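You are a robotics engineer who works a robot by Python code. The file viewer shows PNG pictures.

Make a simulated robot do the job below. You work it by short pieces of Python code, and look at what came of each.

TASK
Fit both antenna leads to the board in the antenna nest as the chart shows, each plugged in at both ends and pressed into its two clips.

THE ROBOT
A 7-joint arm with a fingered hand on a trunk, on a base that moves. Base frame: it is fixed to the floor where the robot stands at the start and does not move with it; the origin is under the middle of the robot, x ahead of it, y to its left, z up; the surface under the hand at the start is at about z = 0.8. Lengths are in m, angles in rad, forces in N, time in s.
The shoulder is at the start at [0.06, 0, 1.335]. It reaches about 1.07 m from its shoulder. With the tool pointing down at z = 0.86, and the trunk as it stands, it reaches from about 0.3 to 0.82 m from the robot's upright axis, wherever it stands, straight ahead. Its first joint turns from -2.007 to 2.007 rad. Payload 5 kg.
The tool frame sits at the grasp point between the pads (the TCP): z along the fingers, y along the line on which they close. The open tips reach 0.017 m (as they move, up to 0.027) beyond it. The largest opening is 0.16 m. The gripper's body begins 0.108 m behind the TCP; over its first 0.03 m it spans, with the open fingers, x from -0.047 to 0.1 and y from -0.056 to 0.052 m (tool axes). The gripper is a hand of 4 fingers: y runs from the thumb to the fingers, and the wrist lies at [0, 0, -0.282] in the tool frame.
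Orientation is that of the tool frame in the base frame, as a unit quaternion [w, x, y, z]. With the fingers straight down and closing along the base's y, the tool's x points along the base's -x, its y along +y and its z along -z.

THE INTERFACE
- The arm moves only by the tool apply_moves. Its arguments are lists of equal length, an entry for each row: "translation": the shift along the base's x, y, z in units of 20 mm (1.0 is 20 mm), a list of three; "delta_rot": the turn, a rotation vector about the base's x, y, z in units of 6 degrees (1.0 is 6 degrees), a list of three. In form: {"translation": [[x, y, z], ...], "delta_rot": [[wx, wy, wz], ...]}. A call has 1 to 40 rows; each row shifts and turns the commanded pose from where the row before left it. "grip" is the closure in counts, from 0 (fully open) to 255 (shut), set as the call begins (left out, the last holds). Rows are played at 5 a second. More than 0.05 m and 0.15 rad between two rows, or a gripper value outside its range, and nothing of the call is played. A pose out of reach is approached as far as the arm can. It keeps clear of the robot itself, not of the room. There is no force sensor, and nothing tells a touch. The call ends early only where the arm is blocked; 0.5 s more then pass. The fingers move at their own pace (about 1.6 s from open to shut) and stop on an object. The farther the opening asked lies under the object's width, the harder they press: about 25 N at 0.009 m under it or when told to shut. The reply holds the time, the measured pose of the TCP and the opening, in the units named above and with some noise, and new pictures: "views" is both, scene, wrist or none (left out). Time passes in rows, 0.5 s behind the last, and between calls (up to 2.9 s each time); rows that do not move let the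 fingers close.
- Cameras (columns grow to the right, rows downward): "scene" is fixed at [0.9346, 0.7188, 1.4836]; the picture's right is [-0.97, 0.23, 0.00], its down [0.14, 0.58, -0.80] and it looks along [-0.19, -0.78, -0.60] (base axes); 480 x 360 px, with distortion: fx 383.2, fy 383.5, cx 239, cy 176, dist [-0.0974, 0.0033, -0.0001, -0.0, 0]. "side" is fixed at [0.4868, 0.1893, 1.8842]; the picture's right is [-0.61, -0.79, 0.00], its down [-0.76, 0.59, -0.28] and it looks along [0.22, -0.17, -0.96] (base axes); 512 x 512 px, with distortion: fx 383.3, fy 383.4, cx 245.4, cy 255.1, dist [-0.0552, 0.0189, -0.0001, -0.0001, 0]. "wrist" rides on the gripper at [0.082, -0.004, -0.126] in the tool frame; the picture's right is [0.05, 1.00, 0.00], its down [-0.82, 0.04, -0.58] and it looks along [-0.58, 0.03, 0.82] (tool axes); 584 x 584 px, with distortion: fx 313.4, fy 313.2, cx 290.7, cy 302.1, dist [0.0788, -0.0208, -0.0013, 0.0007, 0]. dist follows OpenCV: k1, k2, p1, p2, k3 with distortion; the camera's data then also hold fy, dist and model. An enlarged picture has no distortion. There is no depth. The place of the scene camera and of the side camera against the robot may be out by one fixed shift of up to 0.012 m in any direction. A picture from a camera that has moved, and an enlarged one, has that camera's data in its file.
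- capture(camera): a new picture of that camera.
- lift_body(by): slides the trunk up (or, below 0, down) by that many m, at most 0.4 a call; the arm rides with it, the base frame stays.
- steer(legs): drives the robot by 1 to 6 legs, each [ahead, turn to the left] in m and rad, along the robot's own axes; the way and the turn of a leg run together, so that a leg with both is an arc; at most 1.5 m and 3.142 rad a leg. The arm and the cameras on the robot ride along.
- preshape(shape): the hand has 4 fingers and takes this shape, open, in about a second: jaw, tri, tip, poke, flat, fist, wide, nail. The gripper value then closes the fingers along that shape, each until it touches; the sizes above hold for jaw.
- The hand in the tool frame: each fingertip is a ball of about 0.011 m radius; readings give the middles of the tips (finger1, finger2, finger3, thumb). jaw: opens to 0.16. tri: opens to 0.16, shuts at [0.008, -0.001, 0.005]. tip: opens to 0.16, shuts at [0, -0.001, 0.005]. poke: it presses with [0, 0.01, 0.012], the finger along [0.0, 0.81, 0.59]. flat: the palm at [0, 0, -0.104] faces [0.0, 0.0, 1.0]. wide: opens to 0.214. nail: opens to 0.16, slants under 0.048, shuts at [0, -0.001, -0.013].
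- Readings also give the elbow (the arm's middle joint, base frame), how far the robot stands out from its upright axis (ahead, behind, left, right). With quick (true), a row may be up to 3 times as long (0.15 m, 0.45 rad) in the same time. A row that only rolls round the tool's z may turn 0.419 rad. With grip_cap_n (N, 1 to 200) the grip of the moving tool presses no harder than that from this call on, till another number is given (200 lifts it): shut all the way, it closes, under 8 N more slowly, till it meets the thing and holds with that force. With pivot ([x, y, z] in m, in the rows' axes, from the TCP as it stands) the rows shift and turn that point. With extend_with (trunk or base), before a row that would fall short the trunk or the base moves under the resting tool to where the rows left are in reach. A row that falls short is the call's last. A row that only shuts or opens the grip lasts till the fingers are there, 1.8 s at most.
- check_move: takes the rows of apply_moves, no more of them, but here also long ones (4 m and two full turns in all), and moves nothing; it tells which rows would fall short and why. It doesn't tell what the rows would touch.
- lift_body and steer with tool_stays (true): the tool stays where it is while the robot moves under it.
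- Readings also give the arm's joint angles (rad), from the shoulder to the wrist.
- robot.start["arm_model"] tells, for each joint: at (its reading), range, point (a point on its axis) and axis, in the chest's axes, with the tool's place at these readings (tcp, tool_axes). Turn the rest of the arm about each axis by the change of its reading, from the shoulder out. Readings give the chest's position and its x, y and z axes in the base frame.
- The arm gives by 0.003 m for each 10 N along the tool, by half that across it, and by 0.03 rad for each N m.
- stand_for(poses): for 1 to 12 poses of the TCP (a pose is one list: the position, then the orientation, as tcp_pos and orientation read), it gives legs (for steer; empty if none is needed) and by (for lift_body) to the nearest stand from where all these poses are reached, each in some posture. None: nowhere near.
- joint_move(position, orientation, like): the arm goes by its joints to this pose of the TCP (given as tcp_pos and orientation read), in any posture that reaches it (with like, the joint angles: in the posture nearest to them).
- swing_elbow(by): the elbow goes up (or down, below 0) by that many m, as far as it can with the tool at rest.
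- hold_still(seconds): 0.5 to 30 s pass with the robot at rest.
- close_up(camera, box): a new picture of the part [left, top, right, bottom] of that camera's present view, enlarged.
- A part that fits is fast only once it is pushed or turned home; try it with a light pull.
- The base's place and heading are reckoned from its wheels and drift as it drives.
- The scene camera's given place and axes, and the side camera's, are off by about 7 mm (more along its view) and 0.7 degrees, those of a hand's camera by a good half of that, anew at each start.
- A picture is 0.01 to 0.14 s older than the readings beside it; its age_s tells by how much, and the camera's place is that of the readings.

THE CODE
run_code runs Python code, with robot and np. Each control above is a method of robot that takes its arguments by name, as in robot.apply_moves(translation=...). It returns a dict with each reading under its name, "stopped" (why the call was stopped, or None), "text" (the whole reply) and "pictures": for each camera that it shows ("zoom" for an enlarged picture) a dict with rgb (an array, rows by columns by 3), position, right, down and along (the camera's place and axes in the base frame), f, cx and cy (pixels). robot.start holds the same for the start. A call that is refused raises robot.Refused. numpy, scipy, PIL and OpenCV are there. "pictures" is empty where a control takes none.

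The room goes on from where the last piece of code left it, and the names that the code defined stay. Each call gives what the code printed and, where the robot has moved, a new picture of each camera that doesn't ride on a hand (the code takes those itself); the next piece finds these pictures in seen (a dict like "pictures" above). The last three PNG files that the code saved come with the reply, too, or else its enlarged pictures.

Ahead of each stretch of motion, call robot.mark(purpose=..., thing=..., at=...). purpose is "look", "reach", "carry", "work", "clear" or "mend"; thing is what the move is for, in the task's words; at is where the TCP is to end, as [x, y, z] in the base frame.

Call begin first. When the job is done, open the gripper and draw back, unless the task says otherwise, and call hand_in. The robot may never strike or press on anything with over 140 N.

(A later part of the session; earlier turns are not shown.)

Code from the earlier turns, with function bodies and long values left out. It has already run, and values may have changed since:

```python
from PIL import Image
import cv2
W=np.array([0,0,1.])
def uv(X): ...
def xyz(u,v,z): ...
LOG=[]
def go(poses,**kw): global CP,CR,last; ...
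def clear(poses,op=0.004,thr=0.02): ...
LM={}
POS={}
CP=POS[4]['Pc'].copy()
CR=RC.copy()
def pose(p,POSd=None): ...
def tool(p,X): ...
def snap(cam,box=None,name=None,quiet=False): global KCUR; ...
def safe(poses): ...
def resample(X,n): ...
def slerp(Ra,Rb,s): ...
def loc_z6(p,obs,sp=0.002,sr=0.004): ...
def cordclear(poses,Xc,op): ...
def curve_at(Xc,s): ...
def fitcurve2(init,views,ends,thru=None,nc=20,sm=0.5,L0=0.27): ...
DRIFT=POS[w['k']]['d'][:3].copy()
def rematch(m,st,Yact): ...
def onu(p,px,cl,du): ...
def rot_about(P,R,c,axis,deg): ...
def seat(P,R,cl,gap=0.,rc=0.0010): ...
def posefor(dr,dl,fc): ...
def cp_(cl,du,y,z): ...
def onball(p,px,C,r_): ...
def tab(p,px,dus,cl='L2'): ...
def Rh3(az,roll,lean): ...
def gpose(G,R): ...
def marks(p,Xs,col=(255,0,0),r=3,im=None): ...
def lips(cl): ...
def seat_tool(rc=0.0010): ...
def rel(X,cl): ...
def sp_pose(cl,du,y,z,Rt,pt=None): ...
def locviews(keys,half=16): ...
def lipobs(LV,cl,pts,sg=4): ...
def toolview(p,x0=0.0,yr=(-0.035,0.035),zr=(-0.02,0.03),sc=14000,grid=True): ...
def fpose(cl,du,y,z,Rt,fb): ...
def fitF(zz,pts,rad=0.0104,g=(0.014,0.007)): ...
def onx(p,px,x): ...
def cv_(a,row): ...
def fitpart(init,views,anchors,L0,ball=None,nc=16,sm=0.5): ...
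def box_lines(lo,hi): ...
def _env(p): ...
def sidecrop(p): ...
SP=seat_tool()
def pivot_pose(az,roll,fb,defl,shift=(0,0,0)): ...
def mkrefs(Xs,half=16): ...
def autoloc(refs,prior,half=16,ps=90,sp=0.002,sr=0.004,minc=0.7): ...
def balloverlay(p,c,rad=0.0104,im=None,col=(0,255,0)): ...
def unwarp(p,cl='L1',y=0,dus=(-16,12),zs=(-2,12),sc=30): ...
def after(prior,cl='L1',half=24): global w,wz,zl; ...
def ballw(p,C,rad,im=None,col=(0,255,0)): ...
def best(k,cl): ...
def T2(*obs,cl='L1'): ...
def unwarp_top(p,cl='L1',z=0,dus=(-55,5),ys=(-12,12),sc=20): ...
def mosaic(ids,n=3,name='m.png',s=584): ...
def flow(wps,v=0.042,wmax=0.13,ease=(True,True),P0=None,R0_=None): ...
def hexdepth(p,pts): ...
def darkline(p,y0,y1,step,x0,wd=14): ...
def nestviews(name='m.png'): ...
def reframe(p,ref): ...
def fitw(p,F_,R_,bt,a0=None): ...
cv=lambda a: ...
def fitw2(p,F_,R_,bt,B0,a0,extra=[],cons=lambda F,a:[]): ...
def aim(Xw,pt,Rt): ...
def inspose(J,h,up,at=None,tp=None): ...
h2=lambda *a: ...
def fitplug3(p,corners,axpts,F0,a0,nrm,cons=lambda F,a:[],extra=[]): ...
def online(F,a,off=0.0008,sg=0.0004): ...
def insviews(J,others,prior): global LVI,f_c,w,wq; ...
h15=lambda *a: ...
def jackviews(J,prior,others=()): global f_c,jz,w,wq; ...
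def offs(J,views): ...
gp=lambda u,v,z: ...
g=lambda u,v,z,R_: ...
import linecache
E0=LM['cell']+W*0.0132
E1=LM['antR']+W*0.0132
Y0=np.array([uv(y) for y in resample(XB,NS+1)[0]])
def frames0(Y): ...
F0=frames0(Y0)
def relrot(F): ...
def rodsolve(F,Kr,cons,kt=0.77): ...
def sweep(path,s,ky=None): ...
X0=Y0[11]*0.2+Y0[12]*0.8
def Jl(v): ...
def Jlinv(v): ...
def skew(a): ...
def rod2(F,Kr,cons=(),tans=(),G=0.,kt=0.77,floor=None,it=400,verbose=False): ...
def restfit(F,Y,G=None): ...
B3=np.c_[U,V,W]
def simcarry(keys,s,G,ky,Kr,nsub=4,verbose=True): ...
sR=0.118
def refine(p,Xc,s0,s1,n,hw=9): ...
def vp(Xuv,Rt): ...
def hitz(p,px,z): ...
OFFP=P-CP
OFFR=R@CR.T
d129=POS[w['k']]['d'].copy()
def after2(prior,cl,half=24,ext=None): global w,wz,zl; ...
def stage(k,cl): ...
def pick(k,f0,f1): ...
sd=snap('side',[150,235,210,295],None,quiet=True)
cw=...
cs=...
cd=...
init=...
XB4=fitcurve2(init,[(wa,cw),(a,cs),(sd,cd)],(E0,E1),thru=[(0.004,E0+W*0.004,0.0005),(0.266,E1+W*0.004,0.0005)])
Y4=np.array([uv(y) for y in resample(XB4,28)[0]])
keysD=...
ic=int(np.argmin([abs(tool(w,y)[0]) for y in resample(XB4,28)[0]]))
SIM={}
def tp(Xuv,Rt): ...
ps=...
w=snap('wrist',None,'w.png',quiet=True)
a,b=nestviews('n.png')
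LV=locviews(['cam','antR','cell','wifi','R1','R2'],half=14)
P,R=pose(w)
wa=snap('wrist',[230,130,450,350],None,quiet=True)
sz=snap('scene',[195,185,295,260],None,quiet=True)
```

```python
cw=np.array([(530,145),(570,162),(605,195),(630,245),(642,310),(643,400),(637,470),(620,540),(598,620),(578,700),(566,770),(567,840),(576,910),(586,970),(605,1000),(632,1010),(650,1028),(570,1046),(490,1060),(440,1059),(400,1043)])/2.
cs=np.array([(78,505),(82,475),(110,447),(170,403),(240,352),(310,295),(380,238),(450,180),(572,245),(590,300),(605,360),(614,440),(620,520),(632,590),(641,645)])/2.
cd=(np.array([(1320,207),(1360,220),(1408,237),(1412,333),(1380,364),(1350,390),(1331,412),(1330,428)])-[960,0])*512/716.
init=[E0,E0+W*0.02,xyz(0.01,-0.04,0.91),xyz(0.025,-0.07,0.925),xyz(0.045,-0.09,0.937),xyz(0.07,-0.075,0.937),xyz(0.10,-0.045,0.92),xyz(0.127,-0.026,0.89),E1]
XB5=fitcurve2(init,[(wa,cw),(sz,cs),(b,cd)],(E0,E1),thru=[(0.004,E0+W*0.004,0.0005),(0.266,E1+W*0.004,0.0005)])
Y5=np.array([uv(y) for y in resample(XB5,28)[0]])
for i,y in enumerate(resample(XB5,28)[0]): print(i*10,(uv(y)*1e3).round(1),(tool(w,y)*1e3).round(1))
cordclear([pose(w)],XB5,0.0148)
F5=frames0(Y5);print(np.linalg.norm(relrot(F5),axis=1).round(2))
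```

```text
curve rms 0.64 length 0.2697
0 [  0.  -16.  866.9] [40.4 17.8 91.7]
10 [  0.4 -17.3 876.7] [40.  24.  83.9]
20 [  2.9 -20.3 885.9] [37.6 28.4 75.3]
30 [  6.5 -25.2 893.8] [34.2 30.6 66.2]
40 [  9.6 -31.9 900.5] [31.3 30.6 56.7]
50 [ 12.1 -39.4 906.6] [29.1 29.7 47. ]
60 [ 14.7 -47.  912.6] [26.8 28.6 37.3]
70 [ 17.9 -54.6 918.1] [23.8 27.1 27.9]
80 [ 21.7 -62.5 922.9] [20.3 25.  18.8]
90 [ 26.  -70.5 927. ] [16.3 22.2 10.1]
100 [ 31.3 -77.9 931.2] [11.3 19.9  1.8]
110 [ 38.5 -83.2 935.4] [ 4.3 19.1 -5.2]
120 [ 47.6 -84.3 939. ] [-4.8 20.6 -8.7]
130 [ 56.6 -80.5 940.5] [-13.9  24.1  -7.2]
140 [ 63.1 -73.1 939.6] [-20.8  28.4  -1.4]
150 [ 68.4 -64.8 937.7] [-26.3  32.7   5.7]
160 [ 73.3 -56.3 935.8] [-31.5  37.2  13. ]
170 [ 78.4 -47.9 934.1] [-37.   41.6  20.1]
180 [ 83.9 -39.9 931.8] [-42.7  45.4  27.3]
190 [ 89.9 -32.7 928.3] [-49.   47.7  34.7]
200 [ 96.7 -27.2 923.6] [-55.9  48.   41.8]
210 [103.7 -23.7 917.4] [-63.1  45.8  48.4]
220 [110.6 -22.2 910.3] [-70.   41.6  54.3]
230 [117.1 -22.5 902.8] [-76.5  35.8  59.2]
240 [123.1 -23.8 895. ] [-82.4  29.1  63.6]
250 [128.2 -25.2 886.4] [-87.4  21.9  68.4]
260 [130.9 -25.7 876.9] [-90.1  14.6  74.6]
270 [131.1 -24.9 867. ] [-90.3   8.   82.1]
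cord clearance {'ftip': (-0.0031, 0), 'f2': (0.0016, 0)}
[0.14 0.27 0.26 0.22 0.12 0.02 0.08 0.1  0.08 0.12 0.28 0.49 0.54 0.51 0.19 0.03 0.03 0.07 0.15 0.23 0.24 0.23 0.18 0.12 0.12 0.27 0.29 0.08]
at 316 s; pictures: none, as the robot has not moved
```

```python
for k in range(52,66):
    P,R=POS[k]['P'],POS[k]['R'];zc=B3.T@R[:,2];p=[p for p in LOG if p['k']==k][0]
    print(k,rel(P+R@SP,'L2'),'roll',round(np.degrees(np.arctan2(-zc[1],-zc[2]))),'lean',round(np.degrees(np.arcsin(zc[0]))),(p['tips'][[1,3]][:,1]*1e3).round(1))
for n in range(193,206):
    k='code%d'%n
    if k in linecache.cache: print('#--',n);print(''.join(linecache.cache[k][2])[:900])
ims=[[p for p in LOG if p['k']==k and p['cam']=='wrist'][0]['rgb'] for k in (62,63,64,65)]
Image.fromarray(np.hstack([cv2.resize(im[130:430,170:470],(450,450),interpolation=cv2.INTER_CUBIC) for im in ims])).save('m.png')
```

```text
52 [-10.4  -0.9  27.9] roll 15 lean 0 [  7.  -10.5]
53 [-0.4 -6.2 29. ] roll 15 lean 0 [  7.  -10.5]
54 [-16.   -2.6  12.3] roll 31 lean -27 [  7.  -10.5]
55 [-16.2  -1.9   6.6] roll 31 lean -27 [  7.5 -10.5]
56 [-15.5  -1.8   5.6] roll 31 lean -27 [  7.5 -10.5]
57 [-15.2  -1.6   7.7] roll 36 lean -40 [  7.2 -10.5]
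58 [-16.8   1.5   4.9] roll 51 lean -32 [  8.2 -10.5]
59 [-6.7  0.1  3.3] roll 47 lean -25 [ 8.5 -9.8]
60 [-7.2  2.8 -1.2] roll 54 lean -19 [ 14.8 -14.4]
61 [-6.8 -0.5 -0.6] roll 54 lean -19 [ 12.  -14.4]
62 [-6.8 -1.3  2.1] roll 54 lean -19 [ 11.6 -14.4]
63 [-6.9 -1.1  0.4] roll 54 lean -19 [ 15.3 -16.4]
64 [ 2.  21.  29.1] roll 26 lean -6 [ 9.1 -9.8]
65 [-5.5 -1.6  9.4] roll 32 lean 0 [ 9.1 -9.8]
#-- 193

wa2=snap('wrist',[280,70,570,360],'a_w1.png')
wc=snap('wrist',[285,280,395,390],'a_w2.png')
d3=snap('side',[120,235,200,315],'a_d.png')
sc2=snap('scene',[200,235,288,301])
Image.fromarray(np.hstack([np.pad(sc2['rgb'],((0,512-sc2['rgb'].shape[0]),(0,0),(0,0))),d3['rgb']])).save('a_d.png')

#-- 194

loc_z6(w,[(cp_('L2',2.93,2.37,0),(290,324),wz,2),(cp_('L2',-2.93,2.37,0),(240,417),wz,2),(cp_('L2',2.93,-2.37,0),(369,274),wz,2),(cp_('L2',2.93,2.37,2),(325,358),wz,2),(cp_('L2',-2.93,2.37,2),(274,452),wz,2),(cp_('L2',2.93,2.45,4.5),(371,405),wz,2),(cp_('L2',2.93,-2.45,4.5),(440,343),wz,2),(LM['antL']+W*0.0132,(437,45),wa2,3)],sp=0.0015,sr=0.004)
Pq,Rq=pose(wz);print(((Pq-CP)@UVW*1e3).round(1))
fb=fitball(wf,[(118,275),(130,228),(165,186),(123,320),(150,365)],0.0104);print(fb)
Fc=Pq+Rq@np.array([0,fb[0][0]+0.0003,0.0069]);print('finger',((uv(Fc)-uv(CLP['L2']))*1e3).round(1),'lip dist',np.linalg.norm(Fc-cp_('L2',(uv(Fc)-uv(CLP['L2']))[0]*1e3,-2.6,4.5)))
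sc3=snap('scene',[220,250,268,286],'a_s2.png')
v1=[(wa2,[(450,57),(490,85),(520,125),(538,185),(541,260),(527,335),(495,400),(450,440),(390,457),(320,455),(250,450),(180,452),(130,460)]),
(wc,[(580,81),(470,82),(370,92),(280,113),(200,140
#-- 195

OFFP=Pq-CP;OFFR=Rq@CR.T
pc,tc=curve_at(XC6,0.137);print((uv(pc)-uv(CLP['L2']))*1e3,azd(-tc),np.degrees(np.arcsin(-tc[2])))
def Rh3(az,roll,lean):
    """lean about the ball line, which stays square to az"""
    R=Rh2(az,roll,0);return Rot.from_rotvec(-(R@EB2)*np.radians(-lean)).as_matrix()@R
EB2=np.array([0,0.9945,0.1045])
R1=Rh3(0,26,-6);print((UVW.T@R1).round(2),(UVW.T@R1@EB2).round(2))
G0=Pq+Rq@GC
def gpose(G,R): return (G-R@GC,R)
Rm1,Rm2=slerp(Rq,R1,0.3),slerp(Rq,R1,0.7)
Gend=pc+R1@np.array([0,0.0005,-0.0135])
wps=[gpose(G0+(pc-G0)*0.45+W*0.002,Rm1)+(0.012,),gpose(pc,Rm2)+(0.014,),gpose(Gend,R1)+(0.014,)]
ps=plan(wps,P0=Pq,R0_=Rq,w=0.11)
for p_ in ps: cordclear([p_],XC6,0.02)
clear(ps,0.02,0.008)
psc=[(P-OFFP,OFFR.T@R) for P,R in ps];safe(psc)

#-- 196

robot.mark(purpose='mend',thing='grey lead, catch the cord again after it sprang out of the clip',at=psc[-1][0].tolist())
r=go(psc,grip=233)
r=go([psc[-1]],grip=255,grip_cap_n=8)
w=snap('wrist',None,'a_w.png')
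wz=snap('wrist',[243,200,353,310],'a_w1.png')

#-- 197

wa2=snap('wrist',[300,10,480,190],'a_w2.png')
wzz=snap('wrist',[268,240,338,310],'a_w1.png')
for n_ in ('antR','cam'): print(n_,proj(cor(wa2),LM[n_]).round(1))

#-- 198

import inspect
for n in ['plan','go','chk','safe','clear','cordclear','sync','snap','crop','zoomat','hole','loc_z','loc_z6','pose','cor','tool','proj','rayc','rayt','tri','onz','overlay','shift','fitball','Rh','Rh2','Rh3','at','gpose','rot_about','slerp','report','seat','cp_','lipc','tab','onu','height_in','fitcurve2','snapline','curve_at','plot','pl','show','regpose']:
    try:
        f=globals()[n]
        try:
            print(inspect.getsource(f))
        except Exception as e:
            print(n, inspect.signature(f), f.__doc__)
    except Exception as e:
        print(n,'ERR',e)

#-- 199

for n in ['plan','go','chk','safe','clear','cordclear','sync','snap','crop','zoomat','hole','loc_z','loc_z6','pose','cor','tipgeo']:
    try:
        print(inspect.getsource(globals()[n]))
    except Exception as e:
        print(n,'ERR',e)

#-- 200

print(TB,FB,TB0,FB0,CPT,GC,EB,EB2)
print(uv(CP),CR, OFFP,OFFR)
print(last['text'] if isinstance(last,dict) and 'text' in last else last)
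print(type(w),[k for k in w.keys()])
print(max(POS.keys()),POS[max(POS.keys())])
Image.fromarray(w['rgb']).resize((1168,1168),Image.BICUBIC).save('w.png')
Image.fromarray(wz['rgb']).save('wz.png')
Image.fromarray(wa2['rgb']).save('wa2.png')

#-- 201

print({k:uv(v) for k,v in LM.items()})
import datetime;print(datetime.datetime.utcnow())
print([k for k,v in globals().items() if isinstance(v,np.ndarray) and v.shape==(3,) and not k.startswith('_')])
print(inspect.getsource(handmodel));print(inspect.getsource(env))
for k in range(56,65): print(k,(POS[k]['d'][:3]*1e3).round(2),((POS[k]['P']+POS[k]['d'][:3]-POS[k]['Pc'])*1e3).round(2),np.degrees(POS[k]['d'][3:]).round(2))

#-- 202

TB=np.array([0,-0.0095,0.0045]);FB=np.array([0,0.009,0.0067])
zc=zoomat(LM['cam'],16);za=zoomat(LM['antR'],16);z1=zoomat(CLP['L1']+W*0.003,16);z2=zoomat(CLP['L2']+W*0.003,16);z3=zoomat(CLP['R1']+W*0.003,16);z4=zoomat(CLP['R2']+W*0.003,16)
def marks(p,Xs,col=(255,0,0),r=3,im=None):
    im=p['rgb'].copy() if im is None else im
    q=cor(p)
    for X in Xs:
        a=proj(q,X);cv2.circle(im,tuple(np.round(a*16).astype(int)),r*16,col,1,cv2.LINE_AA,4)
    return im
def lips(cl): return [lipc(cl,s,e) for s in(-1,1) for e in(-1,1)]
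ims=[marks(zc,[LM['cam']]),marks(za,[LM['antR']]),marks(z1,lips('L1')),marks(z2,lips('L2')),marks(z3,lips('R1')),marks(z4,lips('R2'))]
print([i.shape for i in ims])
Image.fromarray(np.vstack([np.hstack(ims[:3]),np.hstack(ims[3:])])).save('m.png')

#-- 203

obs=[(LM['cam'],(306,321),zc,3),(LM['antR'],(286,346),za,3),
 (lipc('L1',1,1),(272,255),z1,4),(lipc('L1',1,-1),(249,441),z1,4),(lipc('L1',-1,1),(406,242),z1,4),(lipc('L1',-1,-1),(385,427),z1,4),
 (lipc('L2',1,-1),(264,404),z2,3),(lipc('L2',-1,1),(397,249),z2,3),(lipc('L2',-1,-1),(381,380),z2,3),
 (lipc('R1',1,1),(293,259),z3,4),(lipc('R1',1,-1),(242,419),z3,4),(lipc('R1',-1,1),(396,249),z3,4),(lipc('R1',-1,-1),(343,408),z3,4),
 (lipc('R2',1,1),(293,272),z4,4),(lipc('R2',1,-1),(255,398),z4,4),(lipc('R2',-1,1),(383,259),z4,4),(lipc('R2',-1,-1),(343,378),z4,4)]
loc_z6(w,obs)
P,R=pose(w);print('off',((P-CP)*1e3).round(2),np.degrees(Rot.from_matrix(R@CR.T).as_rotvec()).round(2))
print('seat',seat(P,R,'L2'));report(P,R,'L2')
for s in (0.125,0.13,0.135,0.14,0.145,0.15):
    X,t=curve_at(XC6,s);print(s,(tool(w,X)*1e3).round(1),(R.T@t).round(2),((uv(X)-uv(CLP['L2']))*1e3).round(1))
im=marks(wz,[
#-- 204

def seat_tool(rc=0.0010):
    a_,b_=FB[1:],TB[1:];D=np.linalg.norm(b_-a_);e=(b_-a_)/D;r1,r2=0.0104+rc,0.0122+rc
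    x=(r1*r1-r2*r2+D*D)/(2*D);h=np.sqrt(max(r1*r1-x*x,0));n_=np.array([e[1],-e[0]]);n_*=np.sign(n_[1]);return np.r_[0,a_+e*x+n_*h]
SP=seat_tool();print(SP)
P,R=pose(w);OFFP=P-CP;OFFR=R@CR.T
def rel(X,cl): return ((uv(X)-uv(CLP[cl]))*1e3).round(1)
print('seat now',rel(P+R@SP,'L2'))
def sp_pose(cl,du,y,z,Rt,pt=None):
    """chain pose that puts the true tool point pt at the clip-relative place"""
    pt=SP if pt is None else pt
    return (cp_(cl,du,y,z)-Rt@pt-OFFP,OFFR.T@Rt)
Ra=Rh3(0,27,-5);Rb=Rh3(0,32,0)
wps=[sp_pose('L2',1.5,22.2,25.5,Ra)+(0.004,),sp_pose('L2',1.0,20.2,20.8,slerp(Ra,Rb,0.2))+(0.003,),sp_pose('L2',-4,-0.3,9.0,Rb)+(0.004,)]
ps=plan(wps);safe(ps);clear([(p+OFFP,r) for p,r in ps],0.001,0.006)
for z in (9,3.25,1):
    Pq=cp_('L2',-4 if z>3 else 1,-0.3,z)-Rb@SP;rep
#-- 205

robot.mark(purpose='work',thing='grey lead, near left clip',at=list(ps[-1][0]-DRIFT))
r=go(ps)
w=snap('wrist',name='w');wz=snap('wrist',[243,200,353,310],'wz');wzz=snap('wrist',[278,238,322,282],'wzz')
at 316 s; pictures: m.png
```

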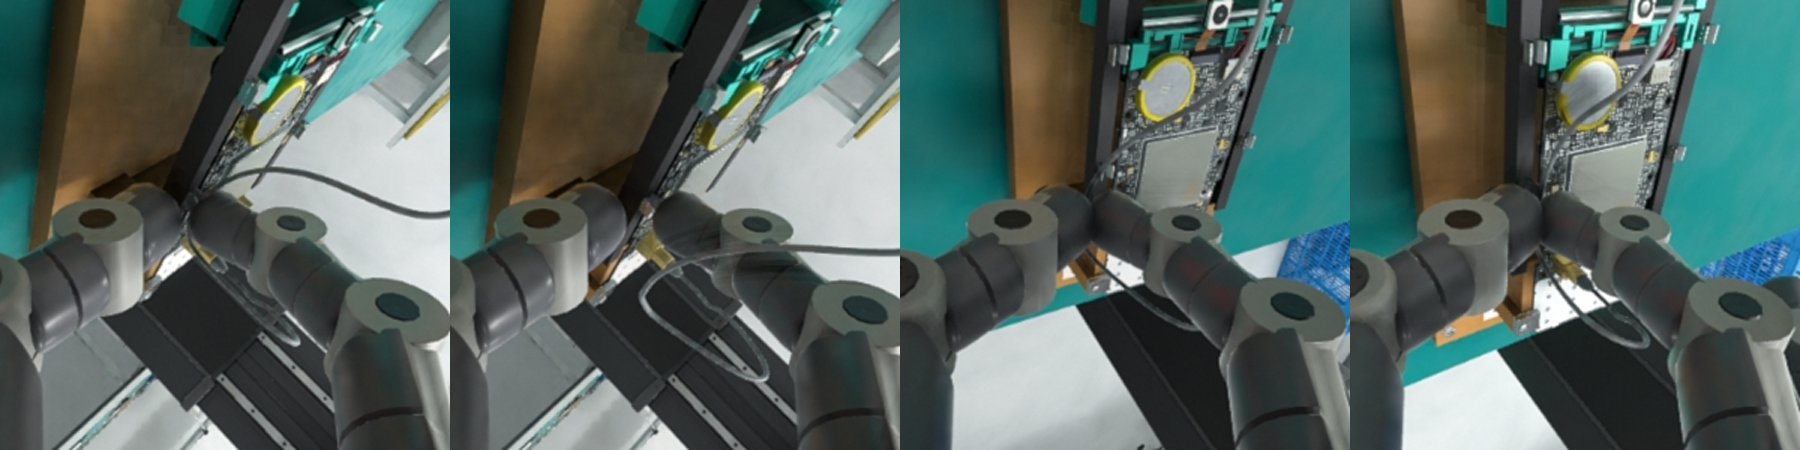

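```python
P,R=pose(w);OFFP=P-CP;OFFR=R@CR.T
ps=flow([tp((0.044,-0.078,0.929),Rh3(182,43,0))+(0.010,),tp((0.046,-0.064,0.940),Rh3(182,40,0))+(0.010,)],wmax=0.08)
safe(ps)
r=go(ps,grip=212)
dprev=POS[w['k']]['d'].copy()
w=snap('wrist',None,'w.png',quiet=True);POS[w['k']]['d']=np.r_[CP+OFFP-POS[w['k']]['P'],dprev[3:]]
wa=snap('wrist',[200,130,420,350],None,quiet=True)
sz=snap('scene',[195,185,295,260],None,quiet=True)
Image.fromarray(np.hstack([cv2.resize(wa['rgb'],None,fx=1.5,fy=1.5,interpolation=cv2.INTER_CUBIC),np.vstack([cv2.resize(sz['rgb'],None,fx=2,fy=2,interpolation=cv2.INTER_CUBIC),np.zeros((160,960,3),np.uint8)])])).save('wa.png')
LV=locviews(['cam','antR','cell','wifi','R1','R2'],half=14)
```

```text
flow 6 max step 0.008 0.023
rows 6 net turn 5.8
t 317.7 stopped None uv [ 0.0446 -0.0624  0.9398] err mm [-0.7  2.6  1.9] deg [ 0.15 -0.15 -0.12]
 open 0.0279 tips [[0.0303, 0.1252, -0.0148], [-0.0002, 0.0239, 0.0055], [-0.0309, 0.1258, -0.0146], [-0.0002, -0.0256, 0.0037]] q [0.206, 0.965, -0.349, 2.133, -1.293, -1.161, 0.408] elbow [-0.02 -0.14  1.53]
pose 133 reading-chain [-0.7  2.6  1.9] cam-chain [-1.3  1.6  1.6] [ 0.15 -0.15 -0.12]
at 318 s; pictures: scene, side, w.png, wa.png, m.png
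```

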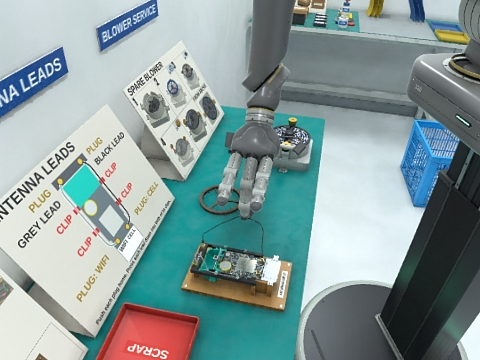

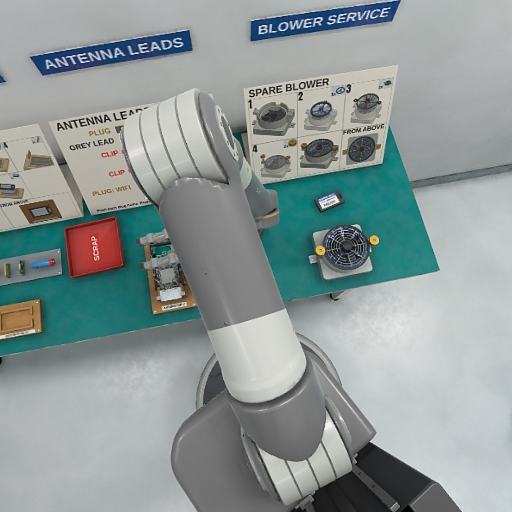

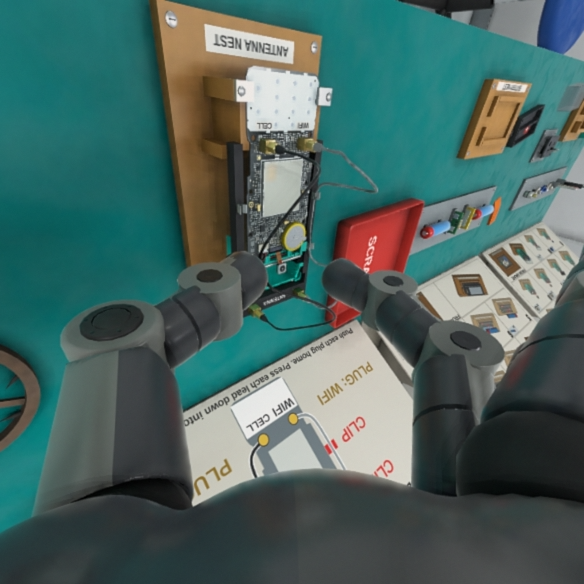

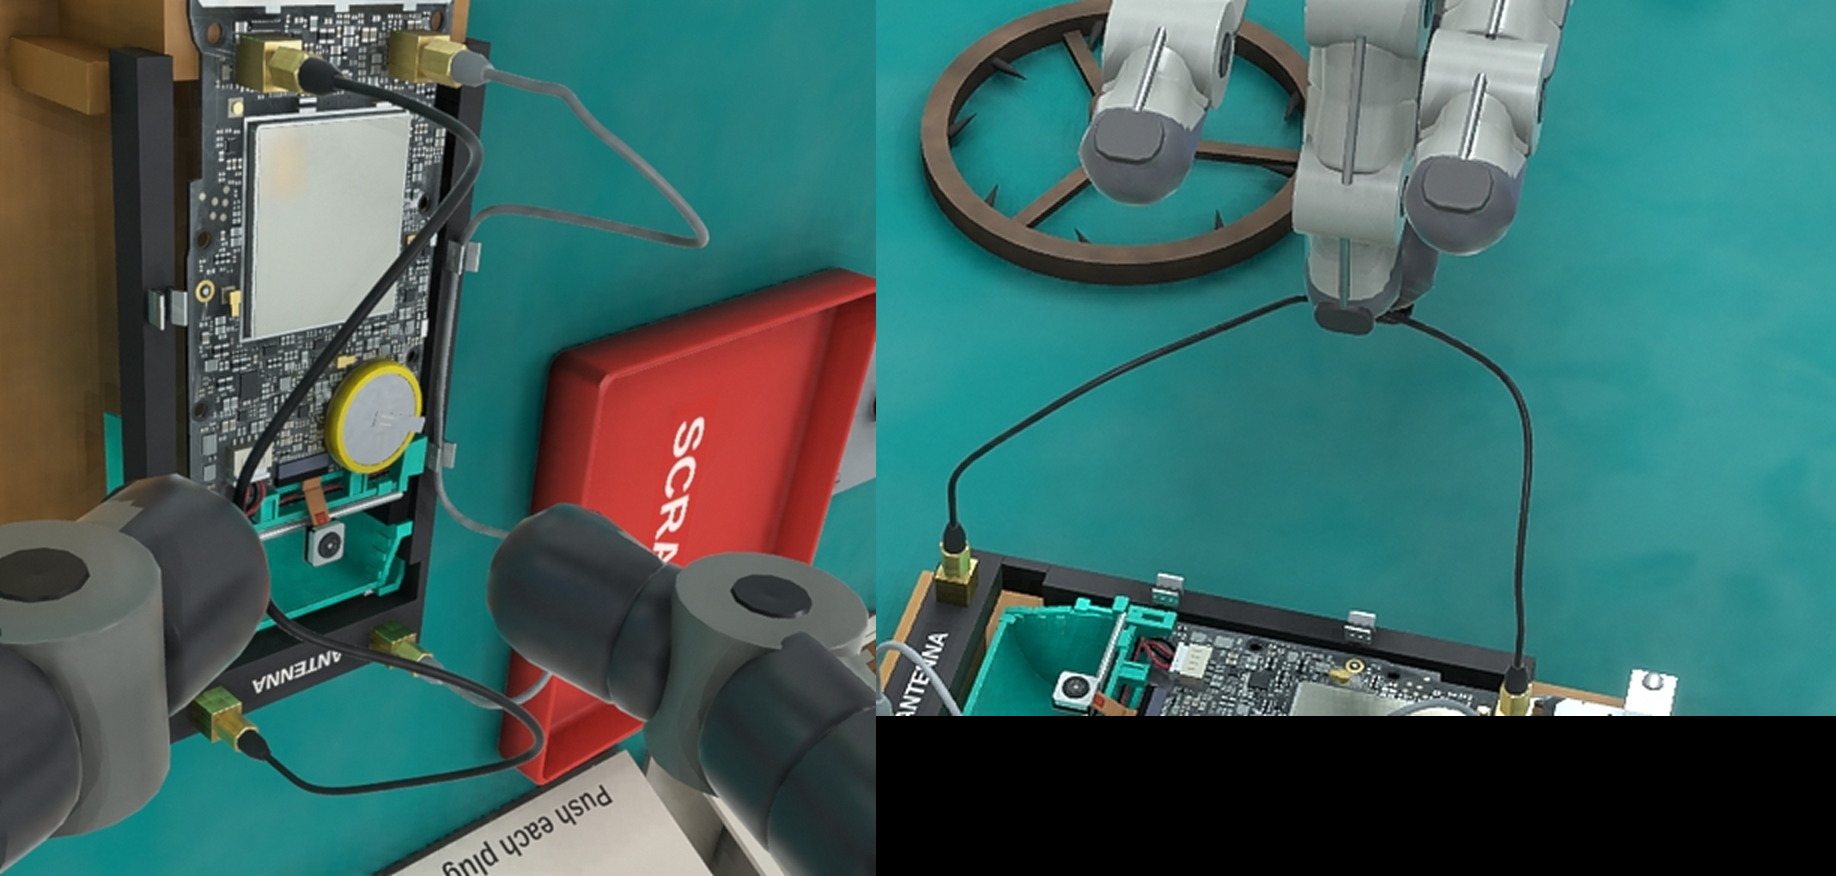

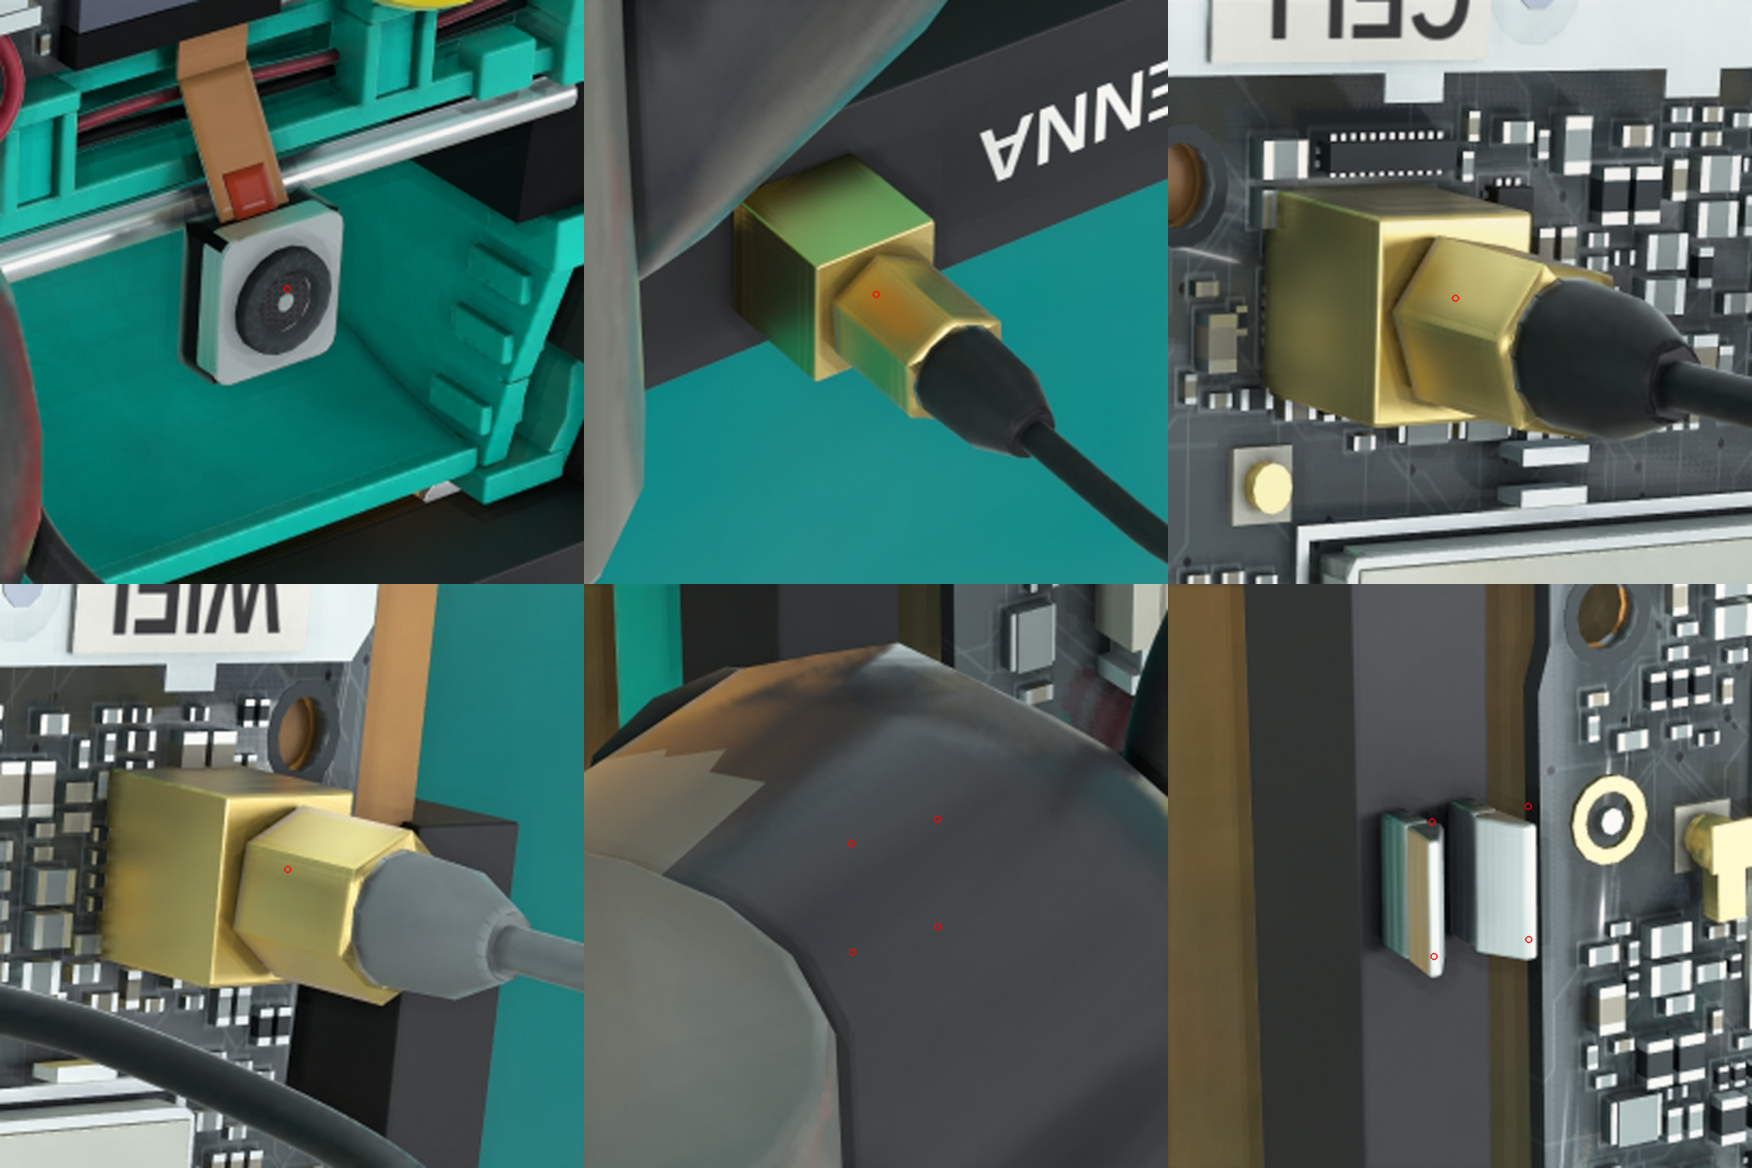

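```python
loc_z6(w,[(LM['cam'],(286,302),LV['cam'],3),(LM['antR'],((933+815)/2-584,(224+380)/2),LV['antR'],4),(LM['cell'],((1529+1376)/2-1168,(212+425)/2),LV['cell'],4),(LM['wifi'],((351+212)/2,(793+986)/2-584),LV['wifi'],4)])
P,R=pose(w);print('off',((uv(P)-uv(CP))*1e3).round(1))
cw=np.array([(355,85),(400,100),(440,120),(468,140),(476,160),(464,188),(430,230),(385,283),(340,340),(300,392),(265,440),(246,475),(240,500),(275,612),(310,636),(370,653),(430,672),(490,695),(528,722),(541,745),(528,761),(470,773),(400,785),(340,791),(305,785),(282,768)])/1.5
cs=(np.array([(953,505),(957,475),(985,450),(1040,413),(1110,373),(1180,345),(1250,317),(1298,299),(1420,322),(1470,348),(1505,376),(1524,410),(1528,460),(1524,530),(1520,600),(1519,645)])-[876,0])/2.
init=[E0,E0+W*0.02,xyz(0.003,-0.035,0.91),xyz(0.02,-0.06,0.92),xyz(0.05,-0.07,0.92),xyz(0.075,-0.055,0.925),xyz(0.10,-0.03,0.92),xyz(0.127,-0.024,0.89),E1]
XB6=fitcurve2(init,[(wa,cw),(sz,cs)],(E0,E1),thru=[(0.004,E0+W*0.004,0.0005),(0.266,E1+W*0.004,0.0005)])
Y6=np.array([uv(y) for y in resample(XB6,28)[0]])
for i,y in enumerate(resample(XB6,28)[0]): print(i*10,(uv(y)*1e3).round(1),(tool(w,y)*1e3).round(1))
cordclear([pose(w)],XB6,0.0279)
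F6=frames0(Y6);print(np.linalg.norm(relrot(F6),axis=1).round(2))
Kr6,x6=restfit(F6,Y6,4568);print(x6.round(1),np.linalg.norm(Kr6,axis=1).round(2))
```

```text
loc [-0.55 -0.06  1.56 -0.23  0.34  0.51] [-0.4 -0.5  0.3  0.6 -0.1  0.2  0.3 -0.2]
off [-1.2  0.3  2.3]
curve rms 0.49 length 0.2721
0 [ -0.1 -16.  866.9] [43.5 -9.3 88. ]
10 [ -0.3 -15.7 877. ] [43.7 -2.6 80.5]
20 [  0.1 -16.4 887. ] [43.4  3.3 72.4]
30 [  0.7 -18.6 896.9] [42.9  8.  63.5]
40 [  1.2 -22.7 906. ] [42.5 10.7 53.8]
50 [  2.2 -29.2 913.6] [41.7 10.6 43.8]
60 [  4.6 -37.5 918.6] [39.6  7.4 34.5]
70 [  9.5 -46.  920.8] [35.   2.2 27.3]
80 [ 16.3 -53.4 920.5] [28.5 -3.8 22.6]
90 [ 24.  -59.7 918.7] [21.  -9.9 19.8]
100 [ 32.4 -64.8 916.6] [ 12.8 -15.4  17.9]
110 [ 41.8 -67.9 915.7] [  3.5 -18.6  16.3]
120 [ 51.5 -66.7 917.6] [ -6.3 -16.7  15.4]
130 [ 59.1 -61.2 921.2] [-14.  -10.5  16.1]
140 [ 63.7 -53.1 924.9] [-18.9  -1.9  18.3]
150 [ 67.6 -44.5 928.5] [-23.1   6.8  21. ]
160 [ 72.2 -36.1 931.5] [-28.  15.  24.]
170 [ 78.  -28.2 933.5] [-34.1  22.3  27.5]
180 [ 85.1 -21.1 933.9] [-41.4  27.8  31.6]
190 [ 93.1 -15.5 931.7] [-49.6  30.5  36.7]
200 [101.  -12.3 926.4] [-57.6  29.3  42.6]
210 [107.7 -11.8 919. ] [-64.4  24.7  48.5]
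220 [113.5 -13.6 911. ] [-70.1  18.   53.3]
230 [119.  -16.9 903.2] [-75.5  10.3  57. ]
240 [124.2 -20.6 895.4] [-80.6   2.3  60.5]
250 [128.5 -23.5 886.8] [-84.8  -5.6  65. ]
260 [130.8 -24.9 877.1] [-87.  -12.9  71.5]
270 [131.1 -24.8 867. ] [-87.3 -19.4  79.2]
cord clearance {'nails': (0.0115, 0), 'thtip': (0.0008, 0)}
[0.04 0.11 0.14 0.21 0.29 0.35 0.38 0.33 0.21 0.13 0.26 0.53 0.51 0.4  0.09 0.09 0.16 0.23 0.31 0.4  0.35 0.26 0.15 0.05 0.14 0.28 0.24 0.03]
[  -2.8   -1.9   -3.  -483.7   42.4  660.1 4568. ] [0.11 0.17 0.08 0.08 0.17 0.23 0.25 0.19 0.1  0.07 0.14 0.36 0.34 0.27 0.12 0.18 0.19 0.2  0.21 0.26 0.2  0.13 0.11 0.08 0.14 0.26 0.24 0.04]
at 318 s; pictures: none, as the robot has not moved
```

```python
def simpoint(F,Kr,s,path,G=4568,ky=None,n=3):
    Kr=Kr.copy();i=int(s/0.01)
    for Pa,Pb in zip(path[:-1],path[1:]):
        for f in np.arange(1,n+1)/n:
            P=np.array(Pa)*(1-f)+np.array(Pb)*f
            F,Y,Fo=rod3(F,Kr,[(s,P)],G=G,it=800)
            if ky:
                e=relrot(F)-Kr;e[:,2]=0;m=np.linalg.norm(e,axis=1);Kr=Kr+e*(np.maximum(m-ky,0)/np.maximum(m,1e-9))[:,None]
        f_=Fo[0];print('  ',(P*1e3).round(0),'F',f_.round(0),'lean(+inboard)',round(np.degrees(np.arctan2(f_[1],f_[2]))),'tan',F[i+1][:,2].round(2))
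    return F,Kr,Y
Y0save=Y0.copy();SEG=np.linalg.norm(np.diff(Y6,axis=0),axis=1);Y0=Y6.copy()
s6=0.114;Xs=Y6[11]*0.6+Y6[12]*0.4
for nm,path in (('straight',[Xs,(0.044,-0.060,0.90),(0.042,-0.052,0.884),(0.040,-0.044,0.868),(0.039,-0.0365,0.855),(0.039,-0.0355,0.849)]),('down first',[Xs,(0.044,-0.066,0.90),(0.042,-0.061,0.882),(0.040,-0.050,0.866),(0.039,-0.0375,0.856),(0.039,-0.0355,0.849)])):
    for ky in (None,0.35):
        print(nm,ky);simpoint(F6,Kr6,s6,path,ky=ky)
P,R=pose(w);OFFP=P-CP;OFFR=R@CR.T
pc,tc=curve_at(XB6,s6);Rq=Rh3(184,34,0)
def tpt(X,Rt,pt): return (X-Rt@np.array(pt)-OFFP,OFFR.T@Rt)
ps=[tpt(pc,slerp(R,Rq,0.15),(0,-0.017,0.020)),tpt(pc,slerp(R,Rq,0.5),(0,-0.012,0.0245)),tpt(pc,slerp(R,Rq,0.85),(0,-0.004,0.0255)),tpt(pc,Rq,(0,0,0.0255))]
print(tool(w,pc)*1e3)
for p_,r_ in ps: cordclear([(p_+OFFP,OFFR@r_)],XB6,0.028)
safe(ps)
r=go(ps)
dprev=POS[w['k']]['d'].copy()
w=snap('wrist',None,'w.png',quiet=True);POS[w['k']]['d']=np.r_[CP+OFFP-POS[w['k']]['P'],dprev[3:]]
wa6=wa;sz6=sz
wa=snap('wrist',[200,130,420,350],None,quiet=True)
sz=snap('scene',[195,185,295,260],None,quiet=True)
Yc=resample(XB6,55)[0]
Image.fromarray(np.hstack([cv2.resize(marks(wa,Yc,r=1),None,fx=1.5,fy=1.5,interpolation=cv2.INTER_CUBIC),np.vstack([cv2.resize(marks(sz,Yc,r=1),None,fx=2,fy=2,interpolation=cv2.INTER_CUBIC),np.zeros((160,960,3),np.uint8)])])).save('wa.png')
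LV=locviews(['cam','antR','cell','wifi','R1','R2'],half=14)
```

```text
straight None
   [ 44. -60. 900.] F [ 119. -167.   40.] lean(+inboard) -76 tan [ 0.91  0.41 -0.06]
   [ 42. -52. 884.] F [ 286. -237. -125.] lean(+inboard) -118 tan [ 0.73  0.55 -0.41]
   [ 40. -44. 868.] F [ 419. -300. -212.] lean(+inboard) -125 tan [ 0.6   0.63 -0.48]
   [ 39. -36. 855.] F [ 472. -306. -207.] lean(+inboard) -124 tan [ 0.54  0.7  -0.47]
   [ 39. -36. 849.] F [ 449. -280. -150.] lean(+inboard) -118 tan [ 0.54  0.7  -0.46]
straight 0.35
   [ 44. -60. 900.] F [ 119. -167.   40.] lean(+inboard) -76 tan [ 0.91  0.41 -0.06]
   [ 42. -52. 884.] F [ 286. -237. -125.] lean(+inboard) -118 tan [ 0.73  0.55 -0.41]
   [ 40. -44. 868.] F [ 419. -300. -212.] lean(+inboard) -125 tan [ 0.6   0.63 -0.48]
   [ 39. -36. 855.] F [ 472. -306. -207.] lean(+inboard) -124 tan [ 0.54  0.7  -0.47]
   [ 39. -36. 849.] F [ 449. -280. -150.] lean(+inboard) -118 tan [ 0.54  0.7  -0.46]
down first None
   [ 44. -66. 900.] F [  44. -128.   54.] lean(+inboard) -67 tan [0.95 0.29 0.04]
   [ 42. -61. 882.] F [ 136. -135. -122.] lean(+inboard) -132 tan [ 0.77  0.49 -0.4 ]
   [ 40. -50. 866.] F [ 318. -238. -184.] lean(+inboard) -128 tan [ 0.63  0.59 -0.5 ]
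   [ 39. -38. 856.] F [ 465. -305. -210.] lean(+inboard) -125 tan [ 0.55  0.69 -0.47]
   [ 39. -36. 849.] F [ 449. -280. -150.] lean(+inboard) -118 tan [ 0.54  0.7  -0.46]
down first 0.35
   [ 44. -66. 900.] F [  44. -128.   54.] lean(+inboard) -67 tan [0.95 0.29 0.04]
   [ 42. -61. 882.] F [ 136. -135. -122.] lean(+inboard) -132 tan [ 0.77  0.49 -0.4 ]
   [ 40. -50. 866.] F [ 318. -238. -184.] lean(+inboard) -128 tan [ 0.63  0.59 -0.5 ]
   [ 39. -38. 856.] F [ 465. -305. -210.] lean(+inboard) -125 tan [ 0.55  0.69 -0.47]
   [ 39. -36. 849.] F [ 449. -280. -150.] lean(+inboard) -118 tan [ 0.54  0.7  -0.46]
[ -0.5365 -18.5107  15.8195]
cord clearance {'nails': (0.0128, 0), 'thtip': (0.0051, 0)}
cord clearance {'thtip': (0.0116, 0)}
cord clearance {}
cord clearance {'nails': (0.0146, 0)}
rows 4 net turn 6.5
t 319.0 stopped None uv [ 0.0469 -0.0837  0.9371] err mm [-1.5 -0.6  2.1] deg [ 0.03  0.18 -0.13]
 open 0.0279 tips [[0.0303, 0.1252, -0.0148], [-0.0002, 0.0239, 0.0055], [-0.0309, 0.1258, -0.0146], [-0.0002, -0.0256, 0.0037]] q [0.138, 0.944, -0.41, 2.131, -1.363, -1.082, 0.433] elbow [-0.02 -0.12  1.54]
pose 134 reading-chain [-1.5 -0.6  2.1] cam-chain [0.1 2.  1.3] [ 0.03  0.18 -0.13]
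at 319 s; pictures: scene, side, w.png, wa.png, m.png
```

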